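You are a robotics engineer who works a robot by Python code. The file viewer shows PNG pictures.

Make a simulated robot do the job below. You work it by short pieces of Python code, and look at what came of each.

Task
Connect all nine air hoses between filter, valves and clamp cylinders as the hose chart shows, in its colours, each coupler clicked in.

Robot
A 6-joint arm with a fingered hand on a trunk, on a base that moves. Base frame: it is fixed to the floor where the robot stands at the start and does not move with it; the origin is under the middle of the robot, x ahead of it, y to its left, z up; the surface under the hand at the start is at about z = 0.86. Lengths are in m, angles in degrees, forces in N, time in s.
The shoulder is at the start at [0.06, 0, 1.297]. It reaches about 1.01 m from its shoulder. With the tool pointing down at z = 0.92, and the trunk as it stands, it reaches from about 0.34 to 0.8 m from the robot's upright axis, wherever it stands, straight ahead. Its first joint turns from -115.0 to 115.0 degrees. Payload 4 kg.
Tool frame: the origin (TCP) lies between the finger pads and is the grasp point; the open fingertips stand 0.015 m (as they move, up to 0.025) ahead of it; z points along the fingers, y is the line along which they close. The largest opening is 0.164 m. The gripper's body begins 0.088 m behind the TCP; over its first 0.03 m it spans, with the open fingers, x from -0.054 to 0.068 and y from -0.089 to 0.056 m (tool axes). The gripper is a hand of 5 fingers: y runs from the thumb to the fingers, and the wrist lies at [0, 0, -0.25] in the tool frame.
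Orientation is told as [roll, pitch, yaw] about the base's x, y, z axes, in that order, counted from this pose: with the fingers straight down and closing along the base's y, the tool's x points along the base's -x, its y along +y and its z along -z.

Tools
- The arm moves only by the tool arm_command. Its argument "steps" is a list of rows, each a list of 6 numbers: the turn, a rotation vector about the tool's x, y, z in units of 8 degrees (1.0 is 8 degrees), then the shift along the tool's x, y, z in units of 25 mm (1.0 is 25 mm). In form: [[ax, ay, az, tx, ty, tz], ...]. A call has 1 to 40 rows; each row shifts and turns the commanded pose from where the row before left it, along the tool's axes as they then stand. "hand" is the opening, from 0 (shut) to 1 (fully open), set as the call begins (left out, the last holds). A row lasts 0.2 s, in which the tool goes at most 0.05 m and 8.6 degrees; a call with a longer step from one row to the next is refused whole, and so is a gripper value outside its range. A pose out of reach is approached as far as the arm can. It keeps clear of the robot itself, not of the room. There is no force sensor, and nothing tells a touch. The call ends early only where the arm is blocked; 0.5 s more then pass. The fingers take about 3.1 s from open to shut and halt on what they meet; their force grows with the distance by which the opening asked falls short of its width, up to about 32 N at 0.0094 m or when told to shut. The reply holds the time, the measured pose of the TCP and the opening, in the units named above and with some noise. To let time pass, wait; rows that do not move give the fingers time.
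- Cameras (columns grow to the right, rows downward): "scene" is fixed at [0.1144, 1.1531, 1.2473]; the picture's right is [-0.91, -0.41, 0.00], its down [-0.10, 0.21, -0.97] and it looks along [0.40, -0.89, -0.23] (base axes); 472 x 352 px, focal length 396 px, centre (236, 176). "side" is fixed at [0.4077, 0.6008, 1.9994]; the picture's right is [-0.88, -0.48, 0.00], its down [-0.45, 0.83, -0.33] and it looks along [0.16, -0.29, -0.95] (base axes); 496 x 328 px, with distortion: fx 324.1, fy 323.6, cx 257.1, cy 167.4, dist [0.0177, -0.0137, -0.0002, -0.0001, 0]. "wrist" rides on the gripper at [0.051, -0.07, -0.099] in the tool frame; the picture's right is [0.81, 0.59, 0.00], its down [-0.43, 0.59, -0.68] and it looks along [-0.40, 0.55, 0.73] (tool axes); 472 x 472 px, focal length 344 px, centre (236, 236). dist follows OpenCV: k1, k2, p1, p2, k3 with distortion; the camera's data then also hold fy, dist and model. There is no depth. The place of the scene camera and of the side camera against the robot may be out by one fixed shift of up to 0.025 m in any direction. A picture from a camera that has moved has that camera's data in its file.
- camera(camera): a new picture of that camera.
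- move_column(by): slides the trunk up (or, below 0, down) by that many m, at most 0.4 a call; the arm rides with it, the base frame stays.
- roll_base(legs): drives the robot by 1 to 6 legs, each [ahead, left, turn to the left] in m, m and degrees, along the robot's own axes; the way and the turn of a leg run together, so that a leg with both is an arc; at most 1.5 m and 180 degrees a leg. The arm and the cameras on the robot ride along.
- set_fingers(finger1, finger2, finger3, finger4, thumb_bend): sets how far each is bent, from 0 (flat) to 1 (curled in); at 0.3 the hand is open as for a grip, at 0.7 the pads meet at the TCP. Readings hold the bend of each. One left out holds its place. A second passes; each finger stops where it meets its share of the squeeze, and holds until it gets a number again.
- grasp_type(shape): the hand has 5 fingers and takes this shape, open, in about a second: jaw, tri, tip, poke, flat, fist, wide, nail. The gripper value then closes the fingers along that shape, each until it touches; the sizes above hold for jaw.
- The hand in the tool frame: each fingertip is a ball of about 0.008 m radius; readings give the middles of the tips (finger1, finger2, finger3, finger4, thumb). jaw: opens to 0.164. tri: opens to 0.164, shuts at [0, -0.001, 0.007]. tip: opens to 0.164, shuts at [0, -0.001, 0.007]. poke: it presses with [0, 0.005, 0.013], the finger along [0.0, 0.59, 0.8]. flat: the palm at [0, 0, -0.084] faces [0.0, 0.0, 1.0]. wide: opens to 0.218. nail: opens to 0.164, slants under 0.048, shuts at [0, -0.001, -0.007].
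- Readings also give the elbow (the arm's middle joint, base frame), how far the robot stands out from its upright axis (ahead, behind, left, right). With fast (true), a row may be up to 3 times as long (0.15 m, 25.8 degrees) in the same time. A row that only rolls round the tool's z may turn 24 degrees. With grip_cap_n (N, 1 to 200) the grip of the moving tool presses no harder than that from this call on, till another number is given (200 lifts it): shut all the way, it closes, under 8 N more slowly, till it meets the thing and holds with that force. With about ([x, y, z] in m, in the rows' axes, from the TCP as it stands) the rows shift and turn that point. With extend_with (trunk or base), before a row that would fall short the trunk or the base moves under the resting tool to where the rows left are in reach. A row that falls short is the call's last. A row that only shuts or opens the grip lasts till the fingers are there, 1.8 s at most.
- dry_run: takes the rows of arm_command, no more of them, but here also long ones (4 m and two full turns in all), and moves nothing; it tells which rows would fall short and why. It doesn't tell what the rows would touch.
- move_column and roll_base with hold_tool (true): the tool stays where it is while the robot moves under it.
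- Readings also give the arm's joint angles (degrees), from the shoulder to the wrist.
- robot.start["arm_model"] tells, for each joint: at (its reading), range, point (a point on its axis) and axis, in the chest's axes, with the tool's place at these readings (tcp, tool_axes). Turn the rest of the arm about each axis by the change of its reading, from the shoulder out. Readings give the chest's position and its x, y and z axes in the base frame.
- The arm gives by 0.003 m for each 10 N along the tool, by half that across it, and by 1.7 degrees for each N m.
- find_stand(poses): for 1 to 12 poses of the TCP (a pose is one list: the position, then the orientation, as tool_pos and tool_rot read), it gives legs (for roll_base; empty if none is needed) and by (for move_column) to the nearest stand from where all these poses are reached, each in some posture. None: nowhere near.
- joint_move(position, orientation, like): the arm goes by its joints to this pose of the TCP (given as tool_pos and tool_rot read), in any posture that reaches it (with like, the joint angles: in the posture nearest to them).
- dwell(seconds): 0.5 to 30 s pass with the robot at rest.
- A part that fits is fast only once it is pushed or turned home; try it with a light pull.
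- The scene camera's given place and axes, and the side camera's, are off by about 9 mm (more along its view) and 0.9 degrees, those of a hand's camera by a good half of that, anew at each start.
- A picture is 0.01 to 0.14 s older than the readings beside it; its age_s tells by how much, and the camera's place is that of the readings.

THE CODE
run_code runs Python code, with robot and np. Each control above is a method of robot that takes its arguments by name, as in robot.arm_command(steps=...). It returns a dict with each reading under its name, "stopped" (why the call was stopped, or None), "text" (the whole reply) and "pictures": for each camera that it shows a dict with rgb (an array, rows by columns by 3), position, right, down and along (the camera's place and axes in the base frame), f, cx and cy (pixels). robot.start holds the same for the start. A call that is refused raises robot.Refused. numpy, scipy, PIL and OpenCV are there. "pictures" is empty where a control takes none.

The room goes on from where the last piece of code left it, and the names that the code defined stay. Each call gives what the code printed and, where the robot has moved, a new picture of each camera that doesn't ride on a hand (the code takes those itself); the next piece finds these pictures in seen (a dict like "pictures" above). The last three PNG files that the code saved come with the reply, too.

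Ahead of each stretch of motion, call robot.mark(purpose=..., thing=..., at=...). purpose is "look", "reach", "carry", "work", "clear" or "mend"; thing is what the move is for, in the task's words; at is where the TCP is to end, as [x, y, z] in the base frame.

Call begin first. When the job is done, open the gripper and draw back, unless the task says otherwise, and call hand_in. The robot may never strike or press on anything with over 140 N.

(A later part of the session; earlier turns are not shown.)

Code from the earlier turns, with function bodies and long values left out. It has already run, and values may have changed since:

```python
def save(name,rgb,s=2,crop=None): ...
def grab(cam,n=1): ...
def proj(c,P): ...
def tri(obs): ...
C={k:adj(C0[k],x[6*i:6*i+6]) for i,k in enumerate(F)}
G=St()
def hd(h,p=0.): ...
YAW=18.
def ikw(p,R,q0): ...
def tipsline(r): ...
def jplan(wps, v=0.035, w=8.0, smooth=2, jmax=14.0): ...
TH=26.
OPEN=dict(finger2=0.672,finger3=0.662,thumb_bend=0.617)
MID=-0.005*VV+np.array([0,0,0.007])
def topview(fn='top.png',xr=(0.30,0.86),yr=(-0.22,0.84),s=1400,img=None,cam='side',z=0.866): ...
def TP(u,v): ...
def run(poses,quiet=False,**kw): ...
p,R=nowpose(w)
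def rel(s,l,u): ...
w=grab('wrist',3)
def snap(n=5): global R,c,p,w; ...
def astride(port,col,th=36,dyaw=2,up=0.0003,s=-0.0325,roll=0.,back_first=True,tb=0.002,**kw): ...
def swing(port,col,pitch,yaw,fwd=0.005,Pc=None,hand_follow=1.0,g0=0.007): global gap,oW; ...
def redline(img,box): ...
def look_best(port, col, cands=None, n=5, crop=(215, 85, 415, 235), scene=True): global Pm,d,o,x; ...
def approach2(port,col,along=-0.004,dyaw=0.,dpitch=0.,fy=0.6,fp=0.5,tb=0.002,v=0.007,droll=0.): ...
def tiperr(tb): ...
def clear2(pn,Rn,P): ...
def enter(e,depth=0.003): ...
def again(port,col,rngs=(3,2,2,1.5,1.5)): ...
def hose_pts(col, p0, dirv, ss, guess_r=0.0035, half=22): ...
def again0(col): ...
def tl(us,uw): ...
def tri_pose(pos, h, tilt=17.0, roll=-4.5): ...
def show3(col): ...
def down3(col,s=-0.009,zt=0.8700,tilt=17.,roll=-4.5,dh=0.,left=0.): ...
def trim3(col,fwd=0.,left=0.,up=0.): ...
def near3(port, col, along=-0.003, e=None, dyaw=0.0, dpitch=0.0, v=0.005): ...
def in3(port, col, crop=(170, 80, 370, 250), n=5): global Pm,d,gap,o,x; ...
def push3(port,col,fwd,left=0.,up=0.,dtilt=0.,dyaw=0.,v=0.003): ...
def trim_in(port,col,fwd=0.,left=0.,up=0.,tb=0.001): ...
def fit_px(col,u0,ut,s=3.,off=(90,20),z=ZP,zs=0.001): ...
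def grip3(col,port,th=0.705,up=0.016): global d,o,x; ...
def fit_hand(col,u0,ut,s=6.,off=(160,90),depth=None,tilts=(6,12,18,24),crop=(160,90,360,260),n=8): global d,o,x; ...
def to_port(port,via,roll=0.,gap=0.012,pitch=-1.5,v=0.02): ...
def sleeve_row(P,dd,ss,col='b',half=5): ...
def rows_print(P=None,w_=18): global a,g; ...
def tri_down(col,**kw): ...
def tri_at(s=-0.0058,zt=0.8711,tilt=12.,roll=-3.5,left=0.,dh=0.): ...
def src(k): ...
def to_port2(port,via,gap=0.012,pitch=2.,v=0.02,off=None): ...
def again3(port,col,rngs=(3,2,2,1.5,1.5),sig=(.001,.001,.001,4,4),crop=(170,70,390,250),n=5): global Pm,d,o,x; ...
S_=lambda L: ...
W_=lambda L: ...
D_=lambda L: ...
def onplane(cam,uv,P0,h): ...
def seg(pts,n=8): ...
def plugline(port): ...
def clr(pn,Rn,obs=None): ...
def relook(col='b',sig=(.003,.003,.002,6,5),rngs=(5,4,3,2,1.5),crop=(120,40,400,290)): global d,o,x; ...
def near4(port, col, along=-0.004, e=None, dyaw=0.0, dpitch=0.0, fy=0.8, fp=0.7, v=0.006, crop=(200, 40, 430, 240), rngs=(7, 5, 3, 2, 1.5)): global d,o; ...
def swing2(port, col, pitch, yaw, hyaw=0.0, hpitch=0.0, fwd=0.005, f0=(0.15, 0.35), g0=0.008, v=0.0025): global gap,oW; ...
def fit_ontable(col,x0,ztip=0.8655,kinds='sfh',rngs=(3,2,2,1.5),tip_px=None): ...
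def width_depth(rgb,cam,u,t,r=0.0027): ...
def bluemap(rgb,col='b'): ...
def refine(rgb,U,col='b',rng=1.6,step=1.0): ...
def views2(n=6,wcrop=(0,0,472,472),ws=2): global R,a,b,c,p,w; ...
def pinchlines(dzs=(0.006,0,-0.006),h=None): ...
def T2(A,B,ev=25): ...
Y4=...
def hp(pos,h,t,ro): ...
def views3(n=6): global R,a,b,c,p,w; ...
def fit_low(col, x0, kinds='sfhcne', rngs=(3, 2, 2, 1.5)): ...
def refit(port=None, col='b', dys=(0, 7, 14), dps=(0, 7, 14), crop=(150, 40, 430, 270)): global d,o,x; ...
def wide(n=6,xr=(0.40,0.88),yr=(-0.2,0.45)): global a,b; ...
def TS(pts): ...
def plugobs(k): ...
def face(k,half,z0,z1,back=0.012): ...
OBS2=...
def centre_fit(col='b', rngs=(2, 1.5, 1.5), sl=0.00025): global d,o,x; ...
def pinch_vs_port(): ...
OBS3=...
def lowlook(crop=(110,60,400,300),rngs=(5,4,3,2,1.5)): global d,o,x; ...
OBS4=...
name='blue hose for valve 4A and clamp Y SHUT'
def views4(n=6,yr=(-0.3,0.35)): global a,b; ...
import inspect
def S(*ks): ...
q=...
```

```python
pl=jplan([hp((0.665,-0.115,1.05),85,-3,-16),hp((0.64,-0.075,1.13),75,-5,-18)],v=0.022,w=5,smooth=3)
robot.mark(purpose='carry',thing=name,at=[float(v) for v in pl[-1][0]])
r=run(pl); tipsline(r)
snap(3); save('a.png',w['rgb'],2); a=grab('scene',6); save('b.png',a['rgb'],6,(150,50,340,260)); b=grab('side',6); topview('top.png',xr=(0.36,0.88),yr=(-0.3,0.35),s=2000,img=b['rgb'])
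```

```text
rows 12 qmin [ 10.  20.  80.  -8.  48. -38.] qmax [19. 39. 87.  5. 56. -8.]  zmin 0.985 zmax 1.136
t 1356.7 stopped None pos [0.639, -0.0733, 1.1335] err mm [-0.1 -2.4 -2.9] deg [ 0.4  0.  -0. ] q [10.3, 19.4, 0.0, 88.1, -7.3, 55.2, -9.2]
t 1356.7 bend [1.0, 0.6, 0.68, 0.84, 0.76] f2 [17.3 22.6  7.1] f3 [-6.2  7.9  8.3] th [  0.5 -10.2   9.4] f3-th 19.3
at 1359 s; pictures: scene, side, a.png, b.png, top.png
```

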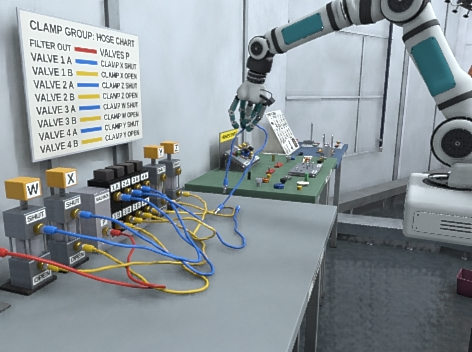

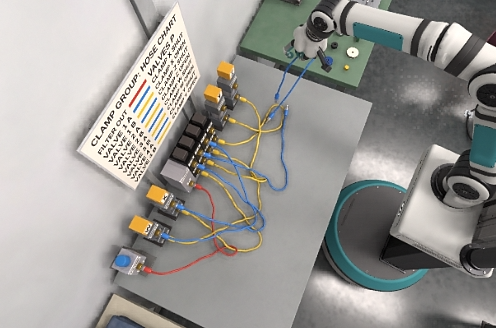

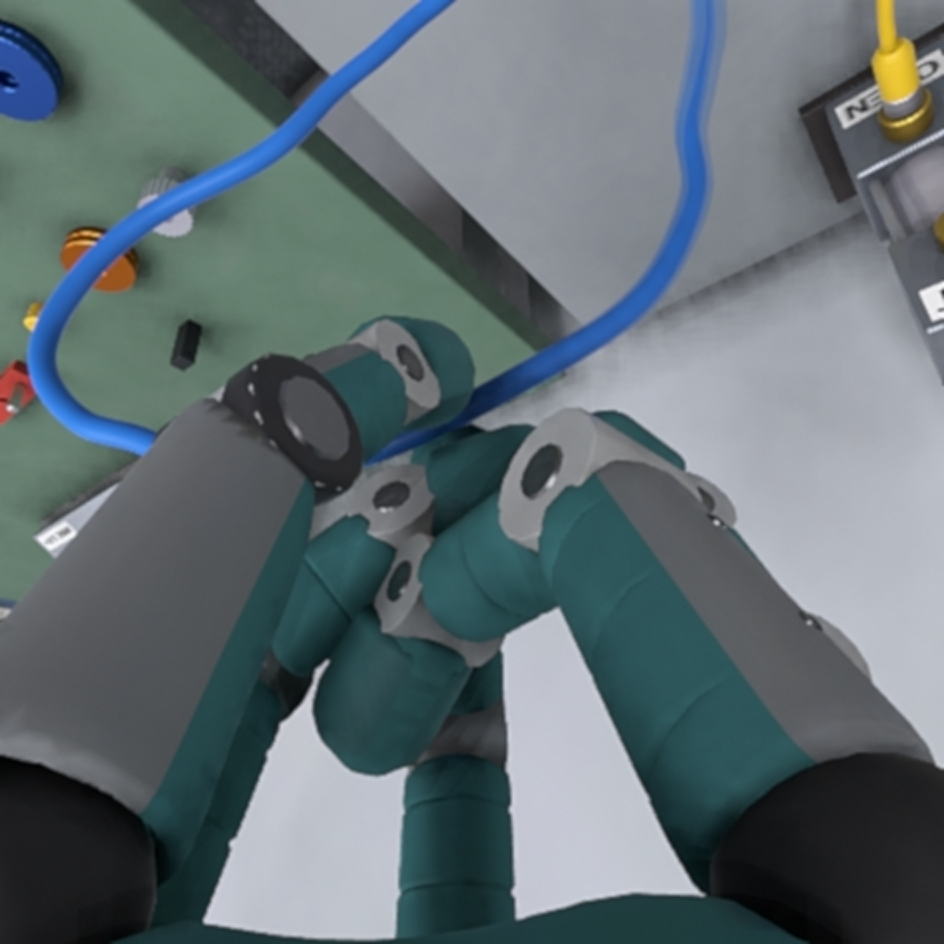

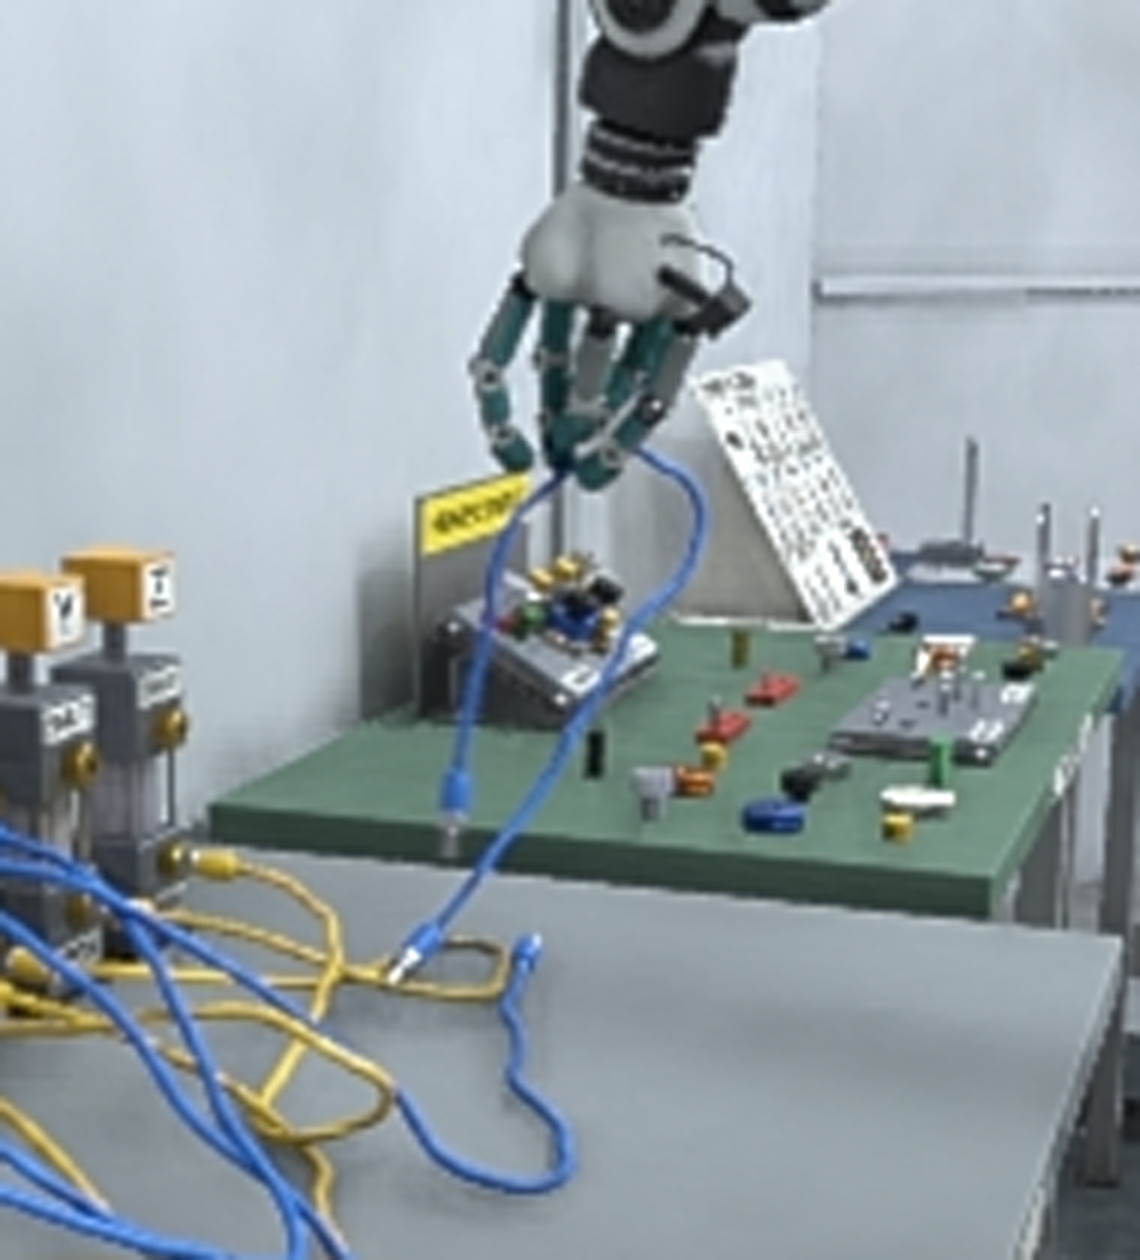

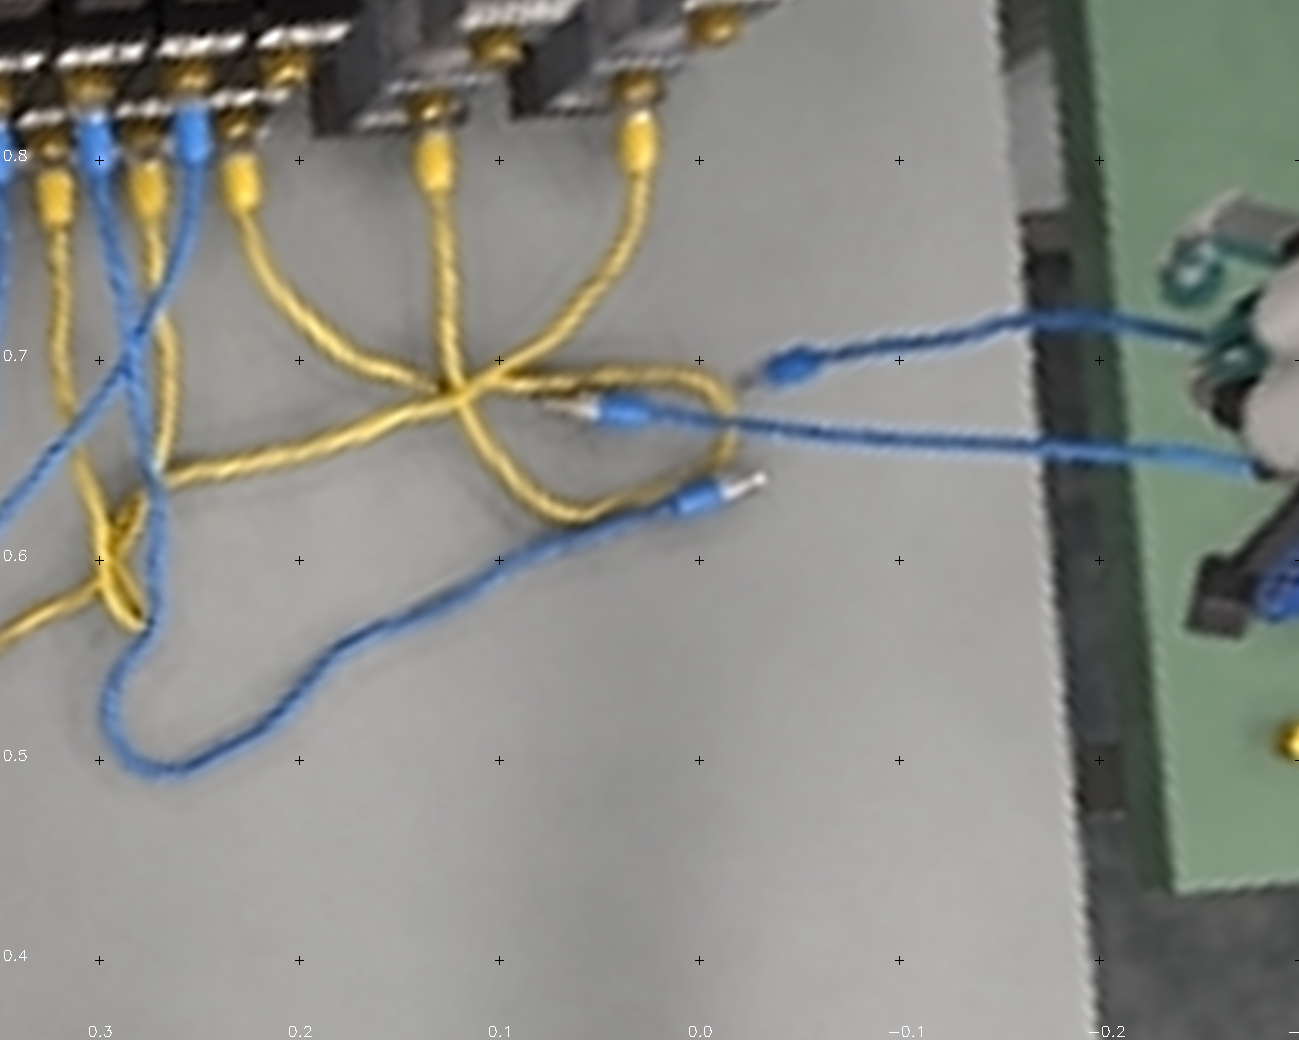

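```python
print(C.keys())
print(tri([(C['scene'],(150+450/6,50+855/6)),(C['side'],proj(C['side'],np.array([[*TP(740,385),0.866]]))[0])]).round(3))
pl=jplan([hp((0.65,0.0,1.205),58,2,-18),hp((0.665,0.035,1.26),35,8,-15)],v=0.02,w=5,smooth=5.75)
robot.mark(purpose='carry',thing=name,at=[float(v) for v in pl[-1][0]])
r=run(pl); tipsline(r)
def hang(n=4):
    global a,b
    snap(2); save('a.png',w['rgb'],2); a=grab('scene',n); save('b.png',a['rgb'],6,(130,30,320,250)); b=grab('side',n); save('c.png',b['rgb'],8,(210,0,370,160))
hang()
```

```text
dict_keys(['scene', 'side'])
[0.674 0.008 0.92 ]
rows 16 qmin [-1. 19. 64. -8. 56. -8.] qmax [ 9. 23. 87. -8. 78. 37.]  zmin 1.138 zmax 1.267
t 1362.6 stopped None pos [0.6658, 0.0343, 1.2676] err mm [ 0.1 -3.3  0.4] deg [ 0.3 -0.3 -0.3] q [-0.2, 22.1, 0.0, 65.1, -7.4, 77.3, 37.1]
t 1362.6 bend [1.0, 0.6, 0.68, 0.84, 0.76] f2 [17.3 22.6  7.1] f3 [-6.2  7.9  8.3] th [  0.5 -10.2   9.4] f3-th 19.3
at 1363 s; pictures: scene, side, a.png, b.png, c.png
```

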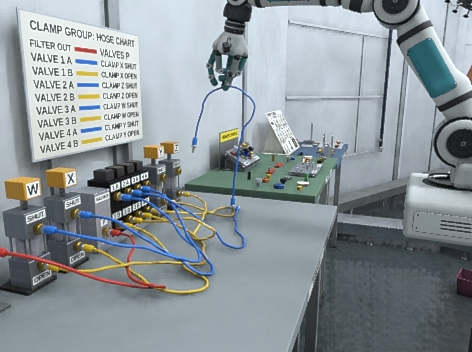

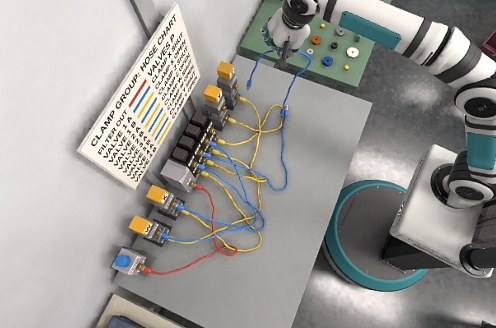

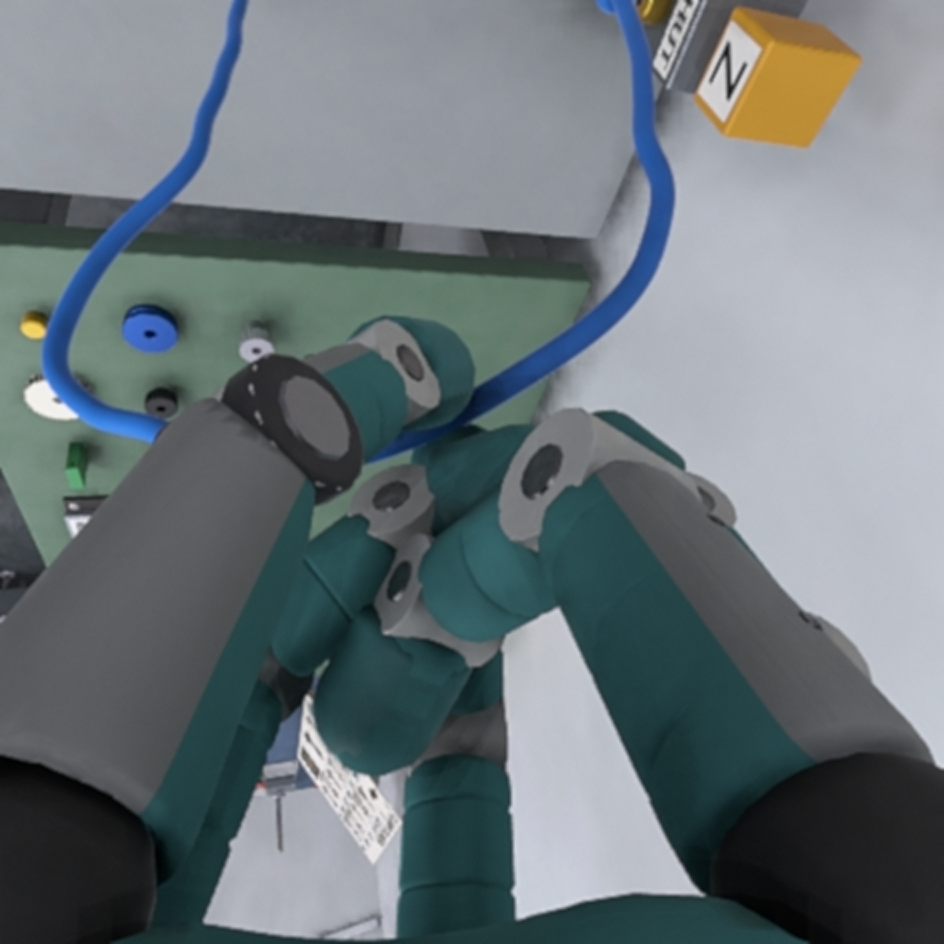

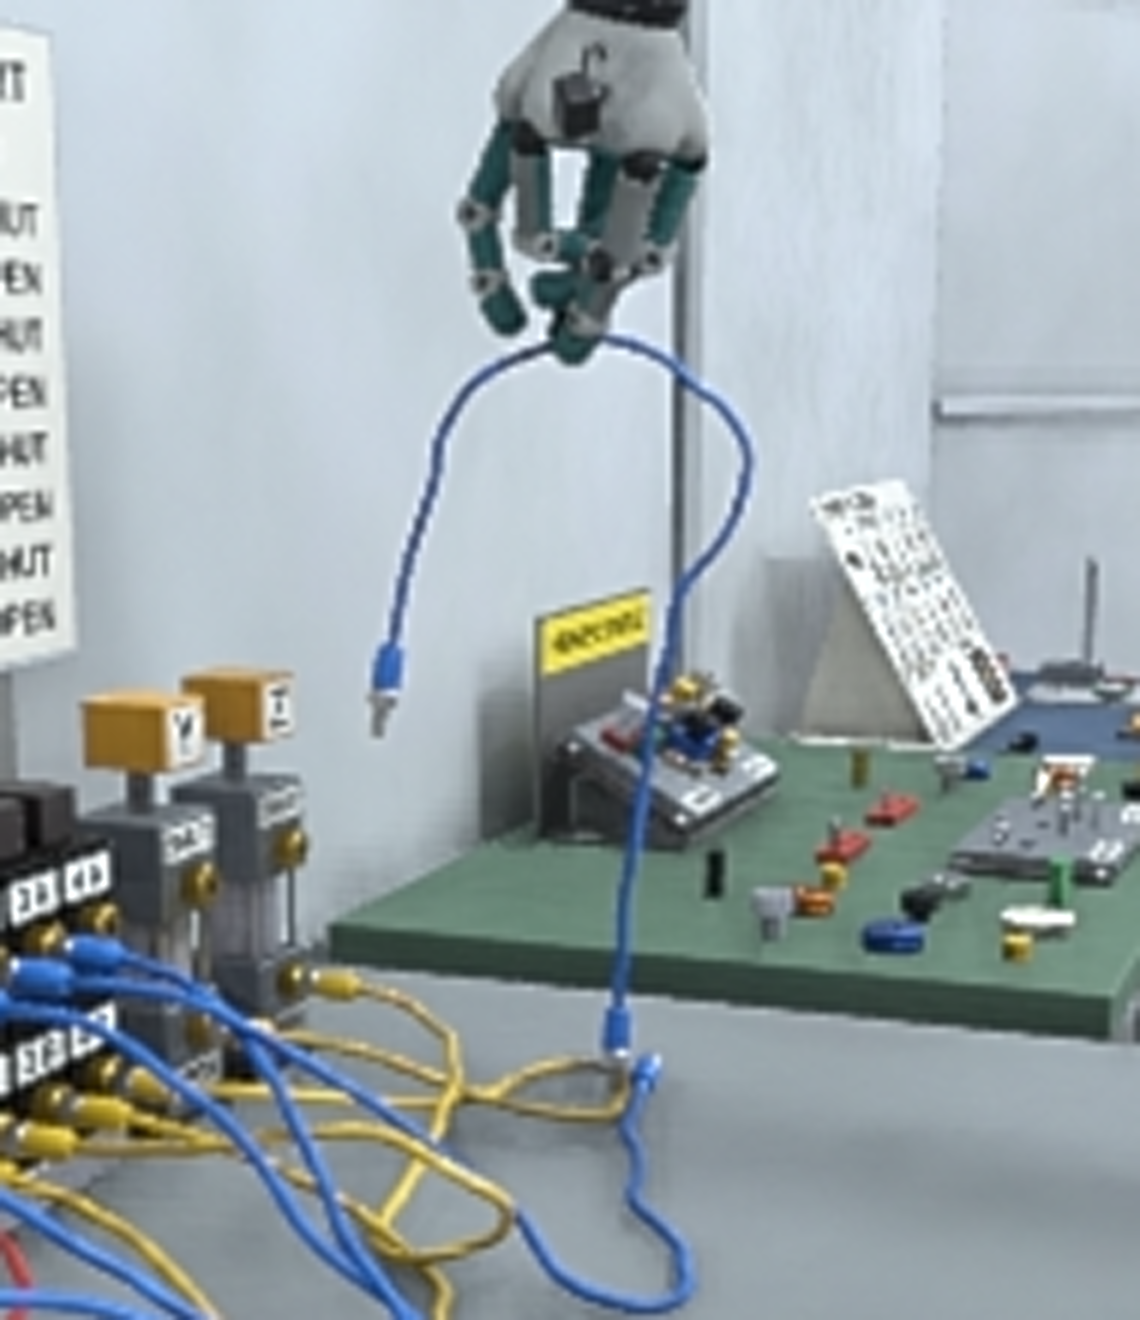

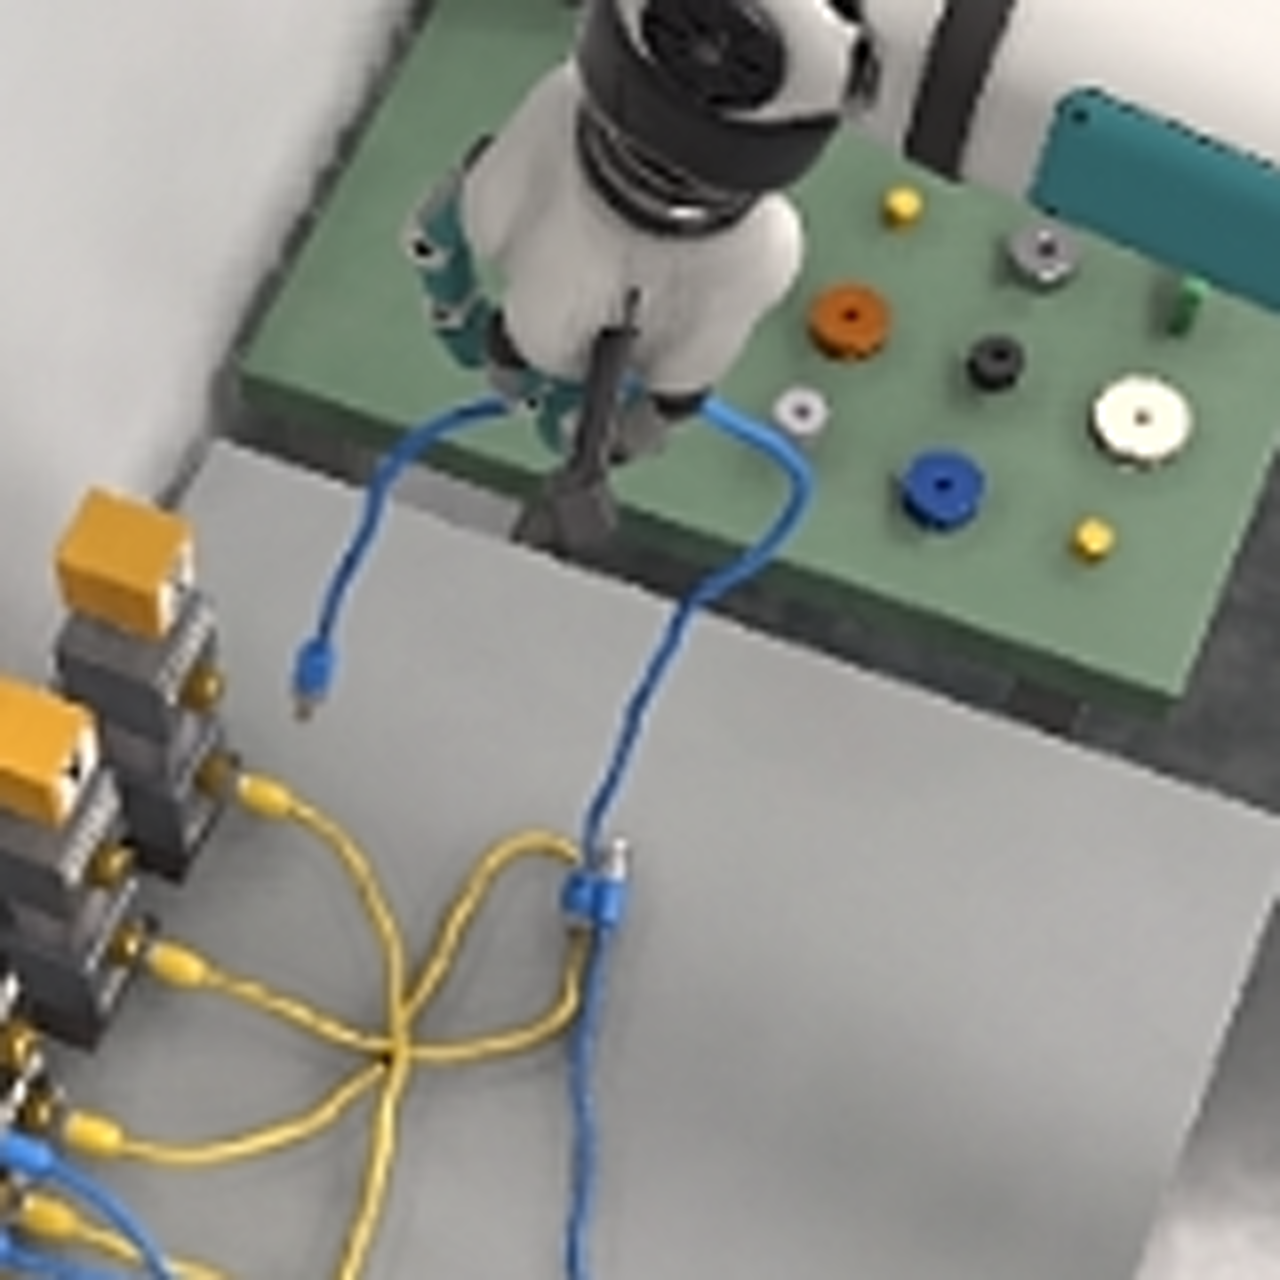

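```python
sc_=lambda u,v:(130+u/6,30+v/6); sd_=lambda u,v:(210+u/8,v/8)
for nm,u1,u2 in [('held tip',(378,735),(303,718)),('held sleeve',(388,668),(315,668)),('twin tip',(615,1090),(575,938)),('twin sleeve',(618,1028),(580,895)),('bend',(750,465),(805,485)),('kink',(682,590),(695,605))]:
    X=tri([(C['scene'],sc_(*u1)),(C['side'],sd_(*u2))]); M=p+R@MID; v=X-M; print(nm,X.round(3),'fwd %.3f left %.3f dz %.3f'%(v@hd(35),v@hd(125),v[2]))
print(M)
b=grab('side',8); topview('top.png',xr=(0.36,0.95),yr=(-0.25,0.35),s=2000,img=b['rgb'])
```

```text
held tip [0.747 0.084 1.056] fwd 0.097 left -0.006 dz -0.203
held sleeve [0.743 0.079 1.091] fwd 0.091 left -0.007 dz -0.169
twin tip [0.637 0.027 0.865] fwd -0.026 left 0.011 dz -0.394
twin sleeve [0.639 0.021 0.898] fwd -0.027 left 0.005 dz -0.361
bend [ 0.586 -0.018  1.194] fwd -0.093 left 0.003 dz -0.066
kink [0.612 0.005 1.131] fwd -0.058 left 0.007 dz -0.129
[0.66410627 0.03279092 1.25941213]
at 1363 s; pictures: top.png
```

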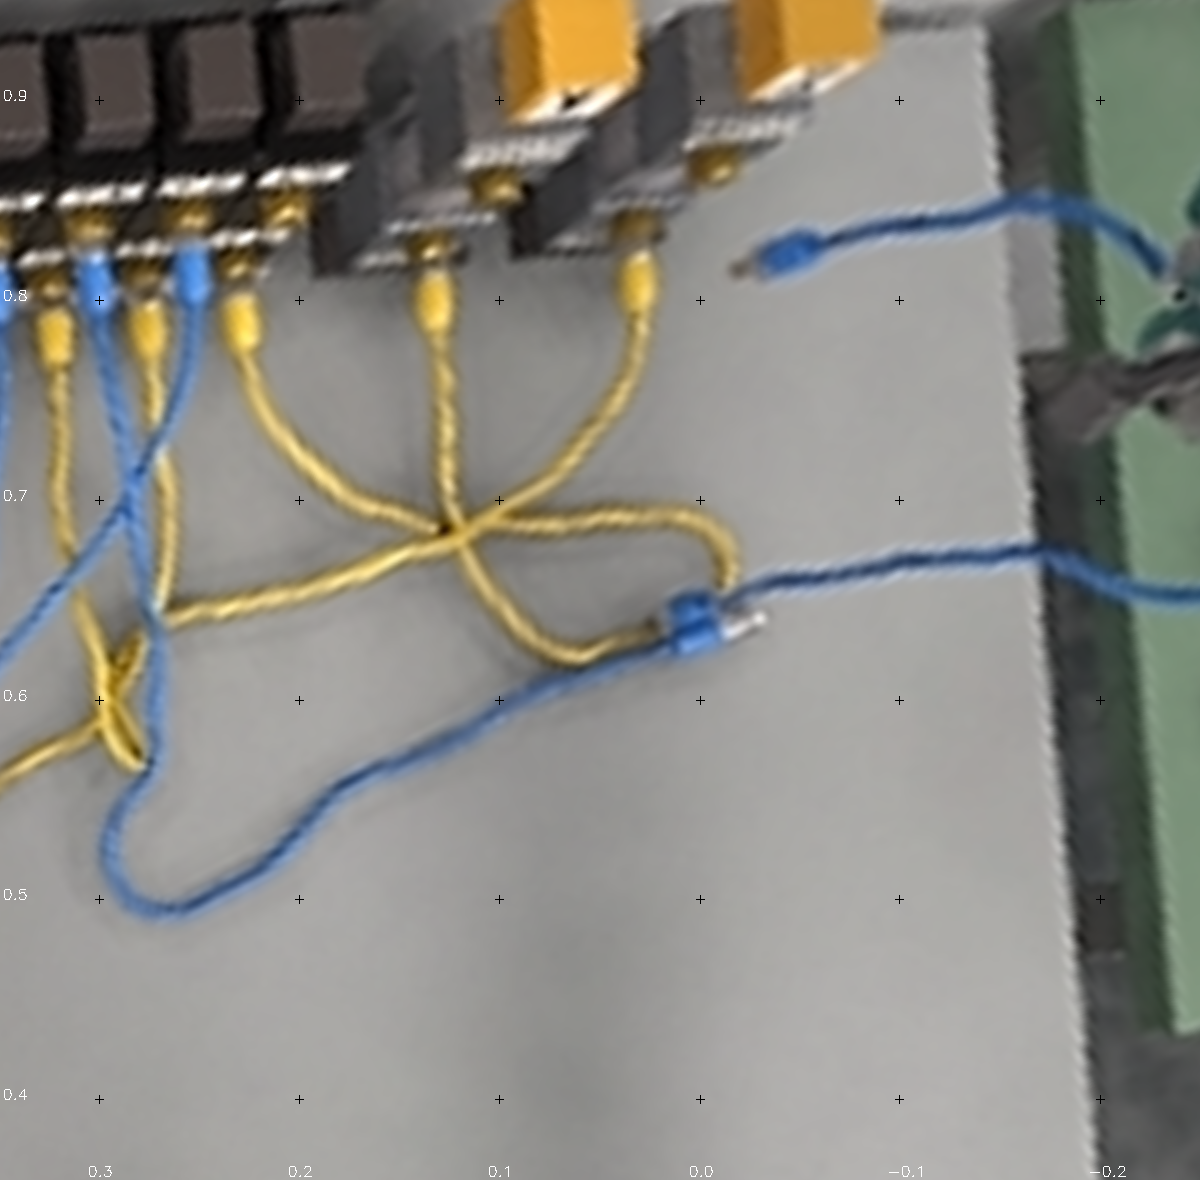

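```python
q=np.array(G.last['joint angles'])
for pos,h,t,ro in [((0.665,0.035,1.26),35,8,-15),((0.67,0.02,1.285),25,15,-12),((0.70,-0.05,1.285),0,20,-5),((0.735,-0.125,1.28),-30,20,5),((0.75,-0.125,1.28),-30,20,5),((0.75,-0.125,1.28),-30,25,10),((0.735,-0.115,1.25),-30,20,5),((0.69,-0.04,1.19),-30,15,5),((0.644,0.038,1.08),-25,10,5)]:
    pn,Rn=hp(pos,h,t,ro); q,e=ikw(pn,Rn,q); print(pos,h,t,ro,q.round(0),round(e,2))
```

```text
(0.665, 0.035, 1.26) 35 8 -15 [-1. 23.  0. 64. -8. 78. 37.] 0.0
(0.67, 0.02, 1.285) 25 15 -12 [ 2. 22.  0. 63. -4. 77. 43.] 0.0
(0.7, -0.05, 1.285) 0 20 -5 [ 9. 29.  0. 53. -2. 78. 62.] 0.0
(0.735, -0.125, 1.28) -30 20 5 [15. 44.  0. 29. -1. 87. 88.] 0.0
(0.75, -0.125, 1.28) -30 20 5 [14. 53.  0. 12. -1. 94. 88.] 0.7
(0.75, -0.125, 1.28) -30 25 10 [16. 38.  0. 40.  3. 75. 89.] 0.0
(0.735, -0.115, 1.25) -30 20 5 [14. 39.  0. 42. -1. 79. 89.] 0.0
(0.69, -0.04, 1.19) -30 15 5 [ 9. 28.  0. 67. -1. 70. 94.] 0.0
(0.644, 0.038, 1.08) -25 10 5 [ 3. 24.  0. 87.  1. 58. 94.] 0.0
at 1363 s; pictures: none, as the robot has not moved
```

```python
pl=jplan([hp((0.672,0.028,1.298),30,18,-12),hp((0.695,-0.04,1.30),5,23,-3),hp((0.728,-0.118,1.285),-28,26,8)],v=0.022,w=5,smooth=5.75)
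robot.mark(purpose='carry',thing=name,at=[float(v) for v in pl[-1][0]])
r=run(pl); tipsline(r); hang()
```

```text
rows 21 qmin [-0. 22. 50. -8. 71. 37.] qmax [15. 31. 64.  3. 78. 87.]  zmin 1.269 zmax 1.307
t 1367.5 stopped None pos [0.7261, -0.1234, 1.2905] err mm [-1.1 -4.5 -2.1] deg [ 0.5 -0.1 -0. ] q [15.7, 30.7, 0.0, 51.4, 2.2, 70.6, 86.0]
t 1367.5 bend [1.0, 0.6, 0.68, 0.84, 0.76] f2 [17.3 22.6  7.1] f3 [-6.2  7.9  8.3] th [  0.5 -10.2   9.4] f3-th 19.3
at 1369 s; pictures: scene, side, a.png, b.png, c.png
```

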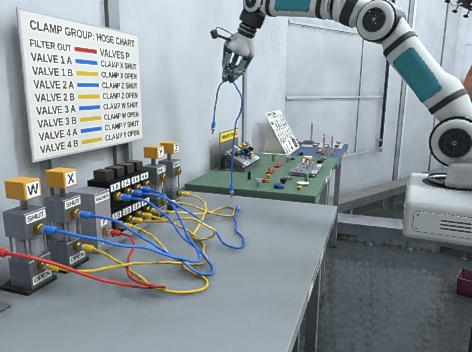

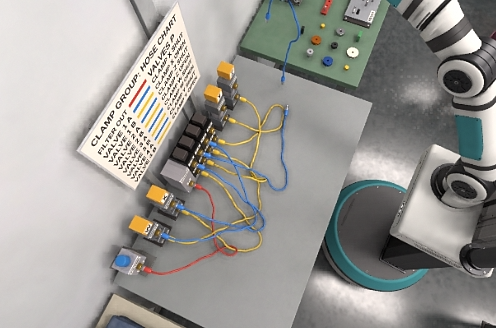

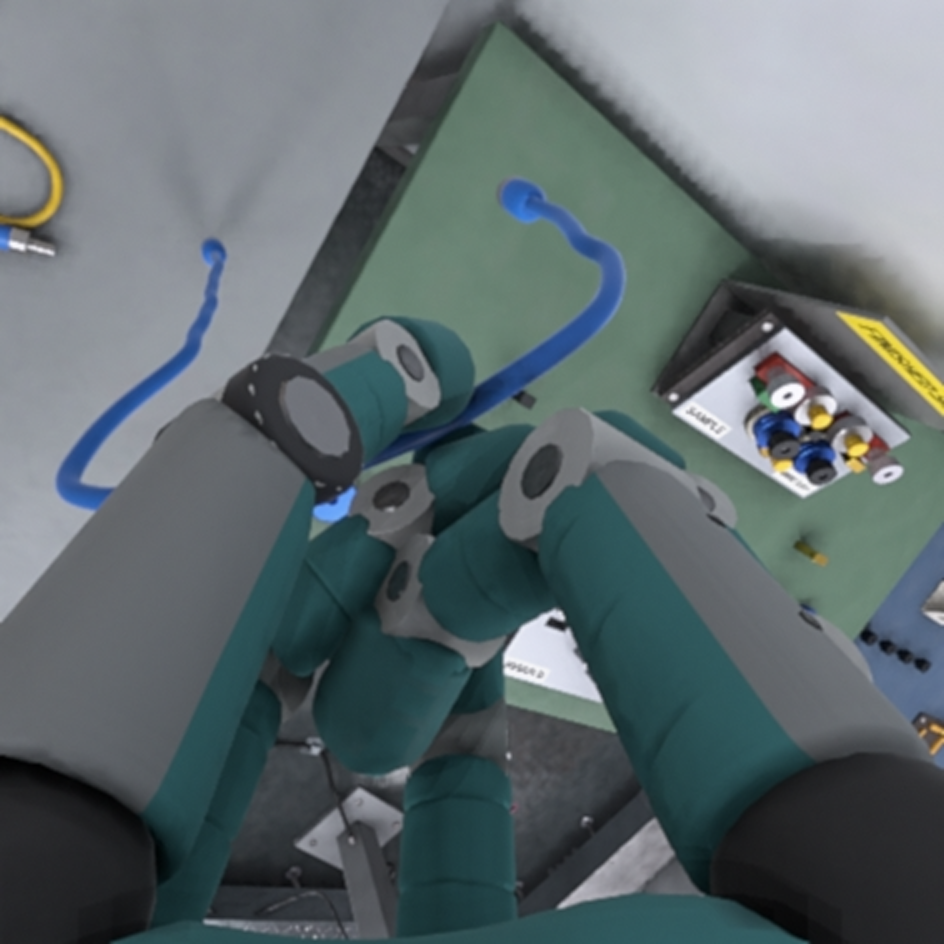

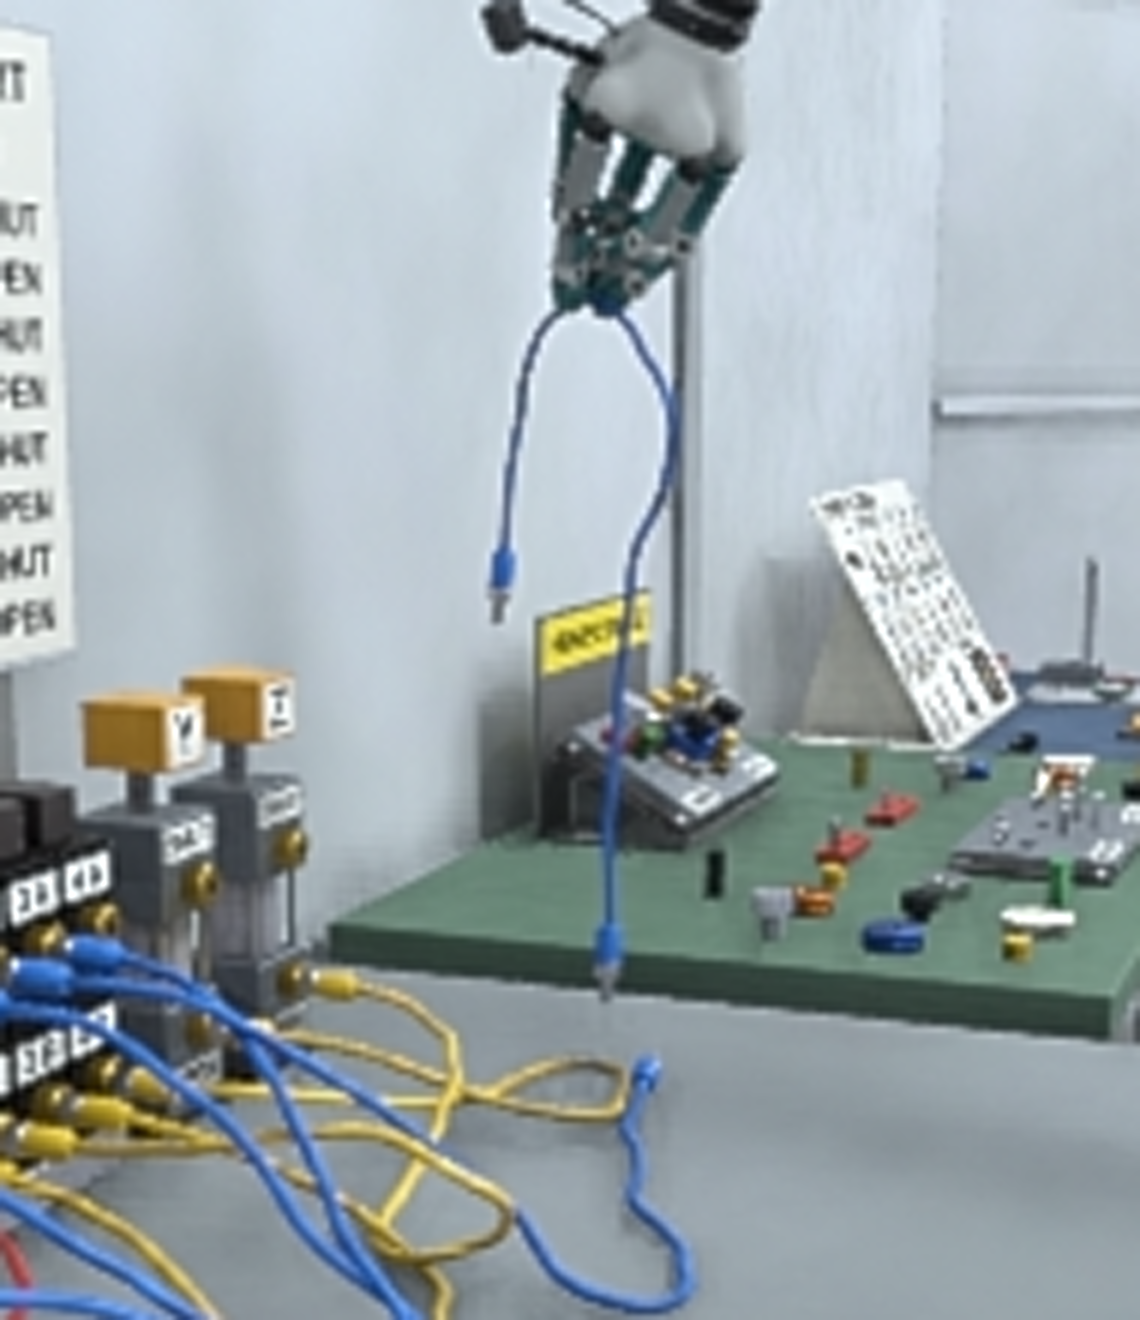

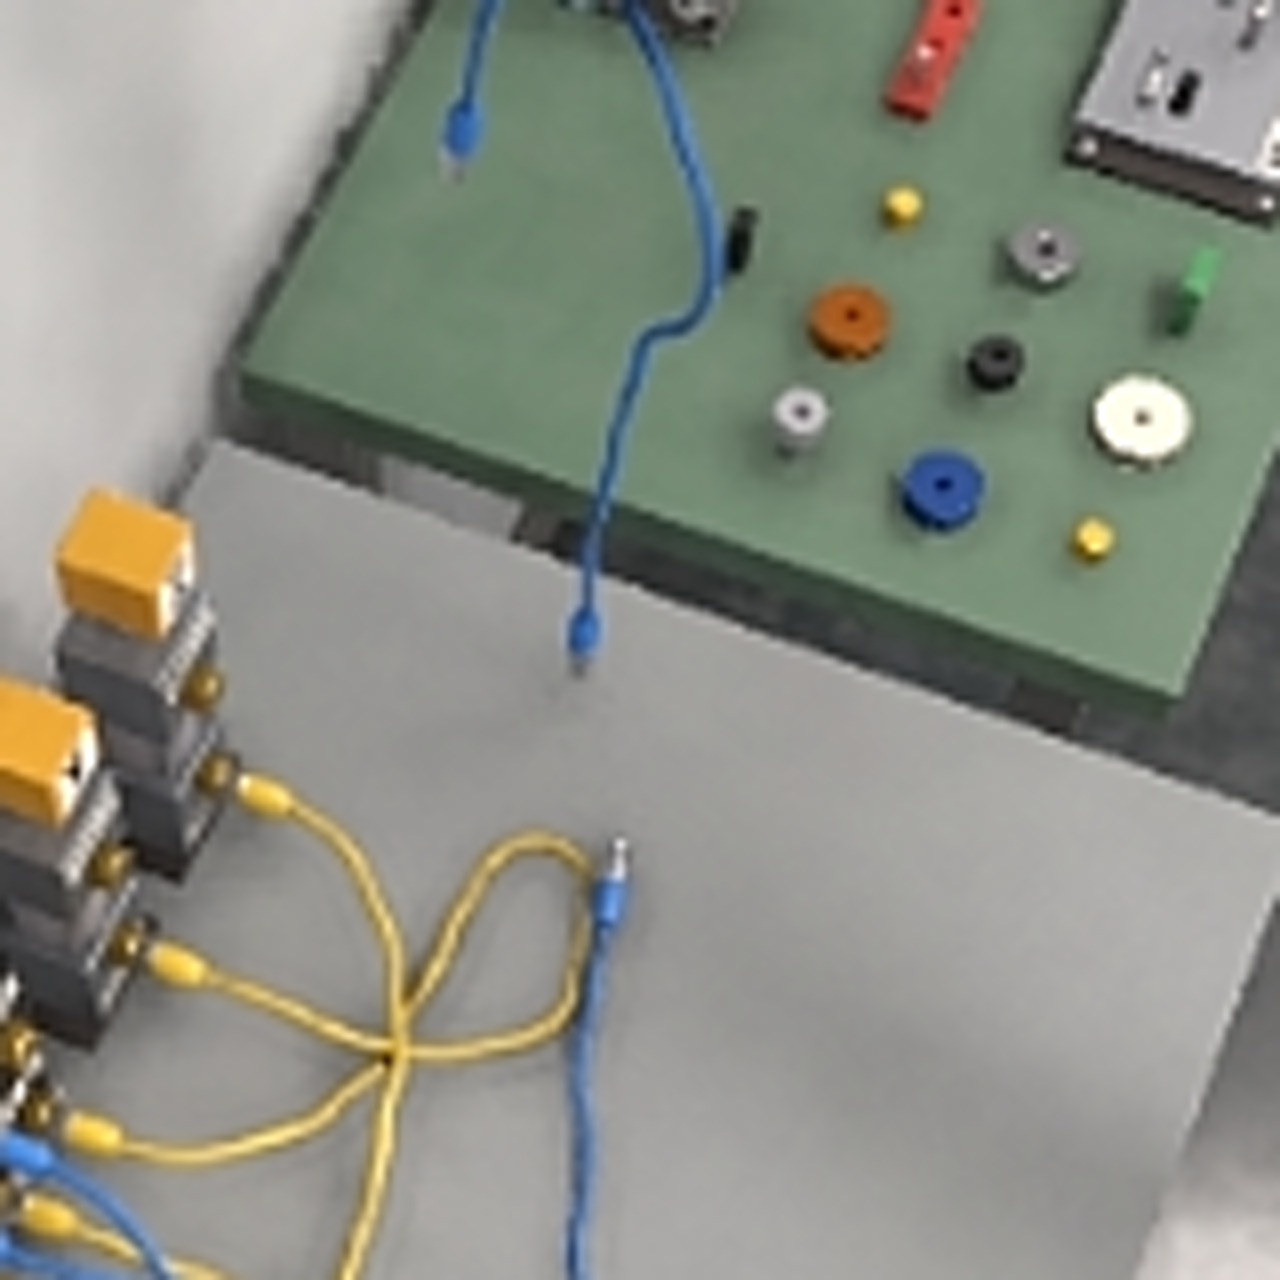

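```python
pl=jplan([hp((0.737,-0.115,1.255),-30,25,8),hp((0.712,-0.068,1.232),-30,24,6),hp((0.672,-0.012,1.18),-28,22,4),hp((0.634,0.036,1.105),-24,20,2)],v=0.02,w=5,smooth=4)
robot.mark(purpose='carry',thing=name,at=[float(v) for v in pl[-1][0]])
r=run(pl); tipsline(r); hang()
```

```text
rows 18 qmin [-0. 17. 51. -8. 49. 87.] qmax [ 15.  32.  96.   1.  71. 101.]  zmin 1.113 zmax 1.290
t 1372.9 stopped None pos [0.6328, 0.0331, 1.1124] err mm [-1.5 -2.3 -0.2] deg [ 0.5 -0.1  0.1] q [0.6, 16.3, 0.0, 96.1, -7.6, 48.5, 100.0]
t 1372.9 bend [1.0, 0.6, 0.68, 0.84, 0.76] f2 [17.3 22.6  7.1] f3 [-6.2  7.9  8.3] th [  0.5 -10.2   9.4] f3-th 19.3
at 1373 s; pictures: scene, side, a.png, b.png, c.png
```

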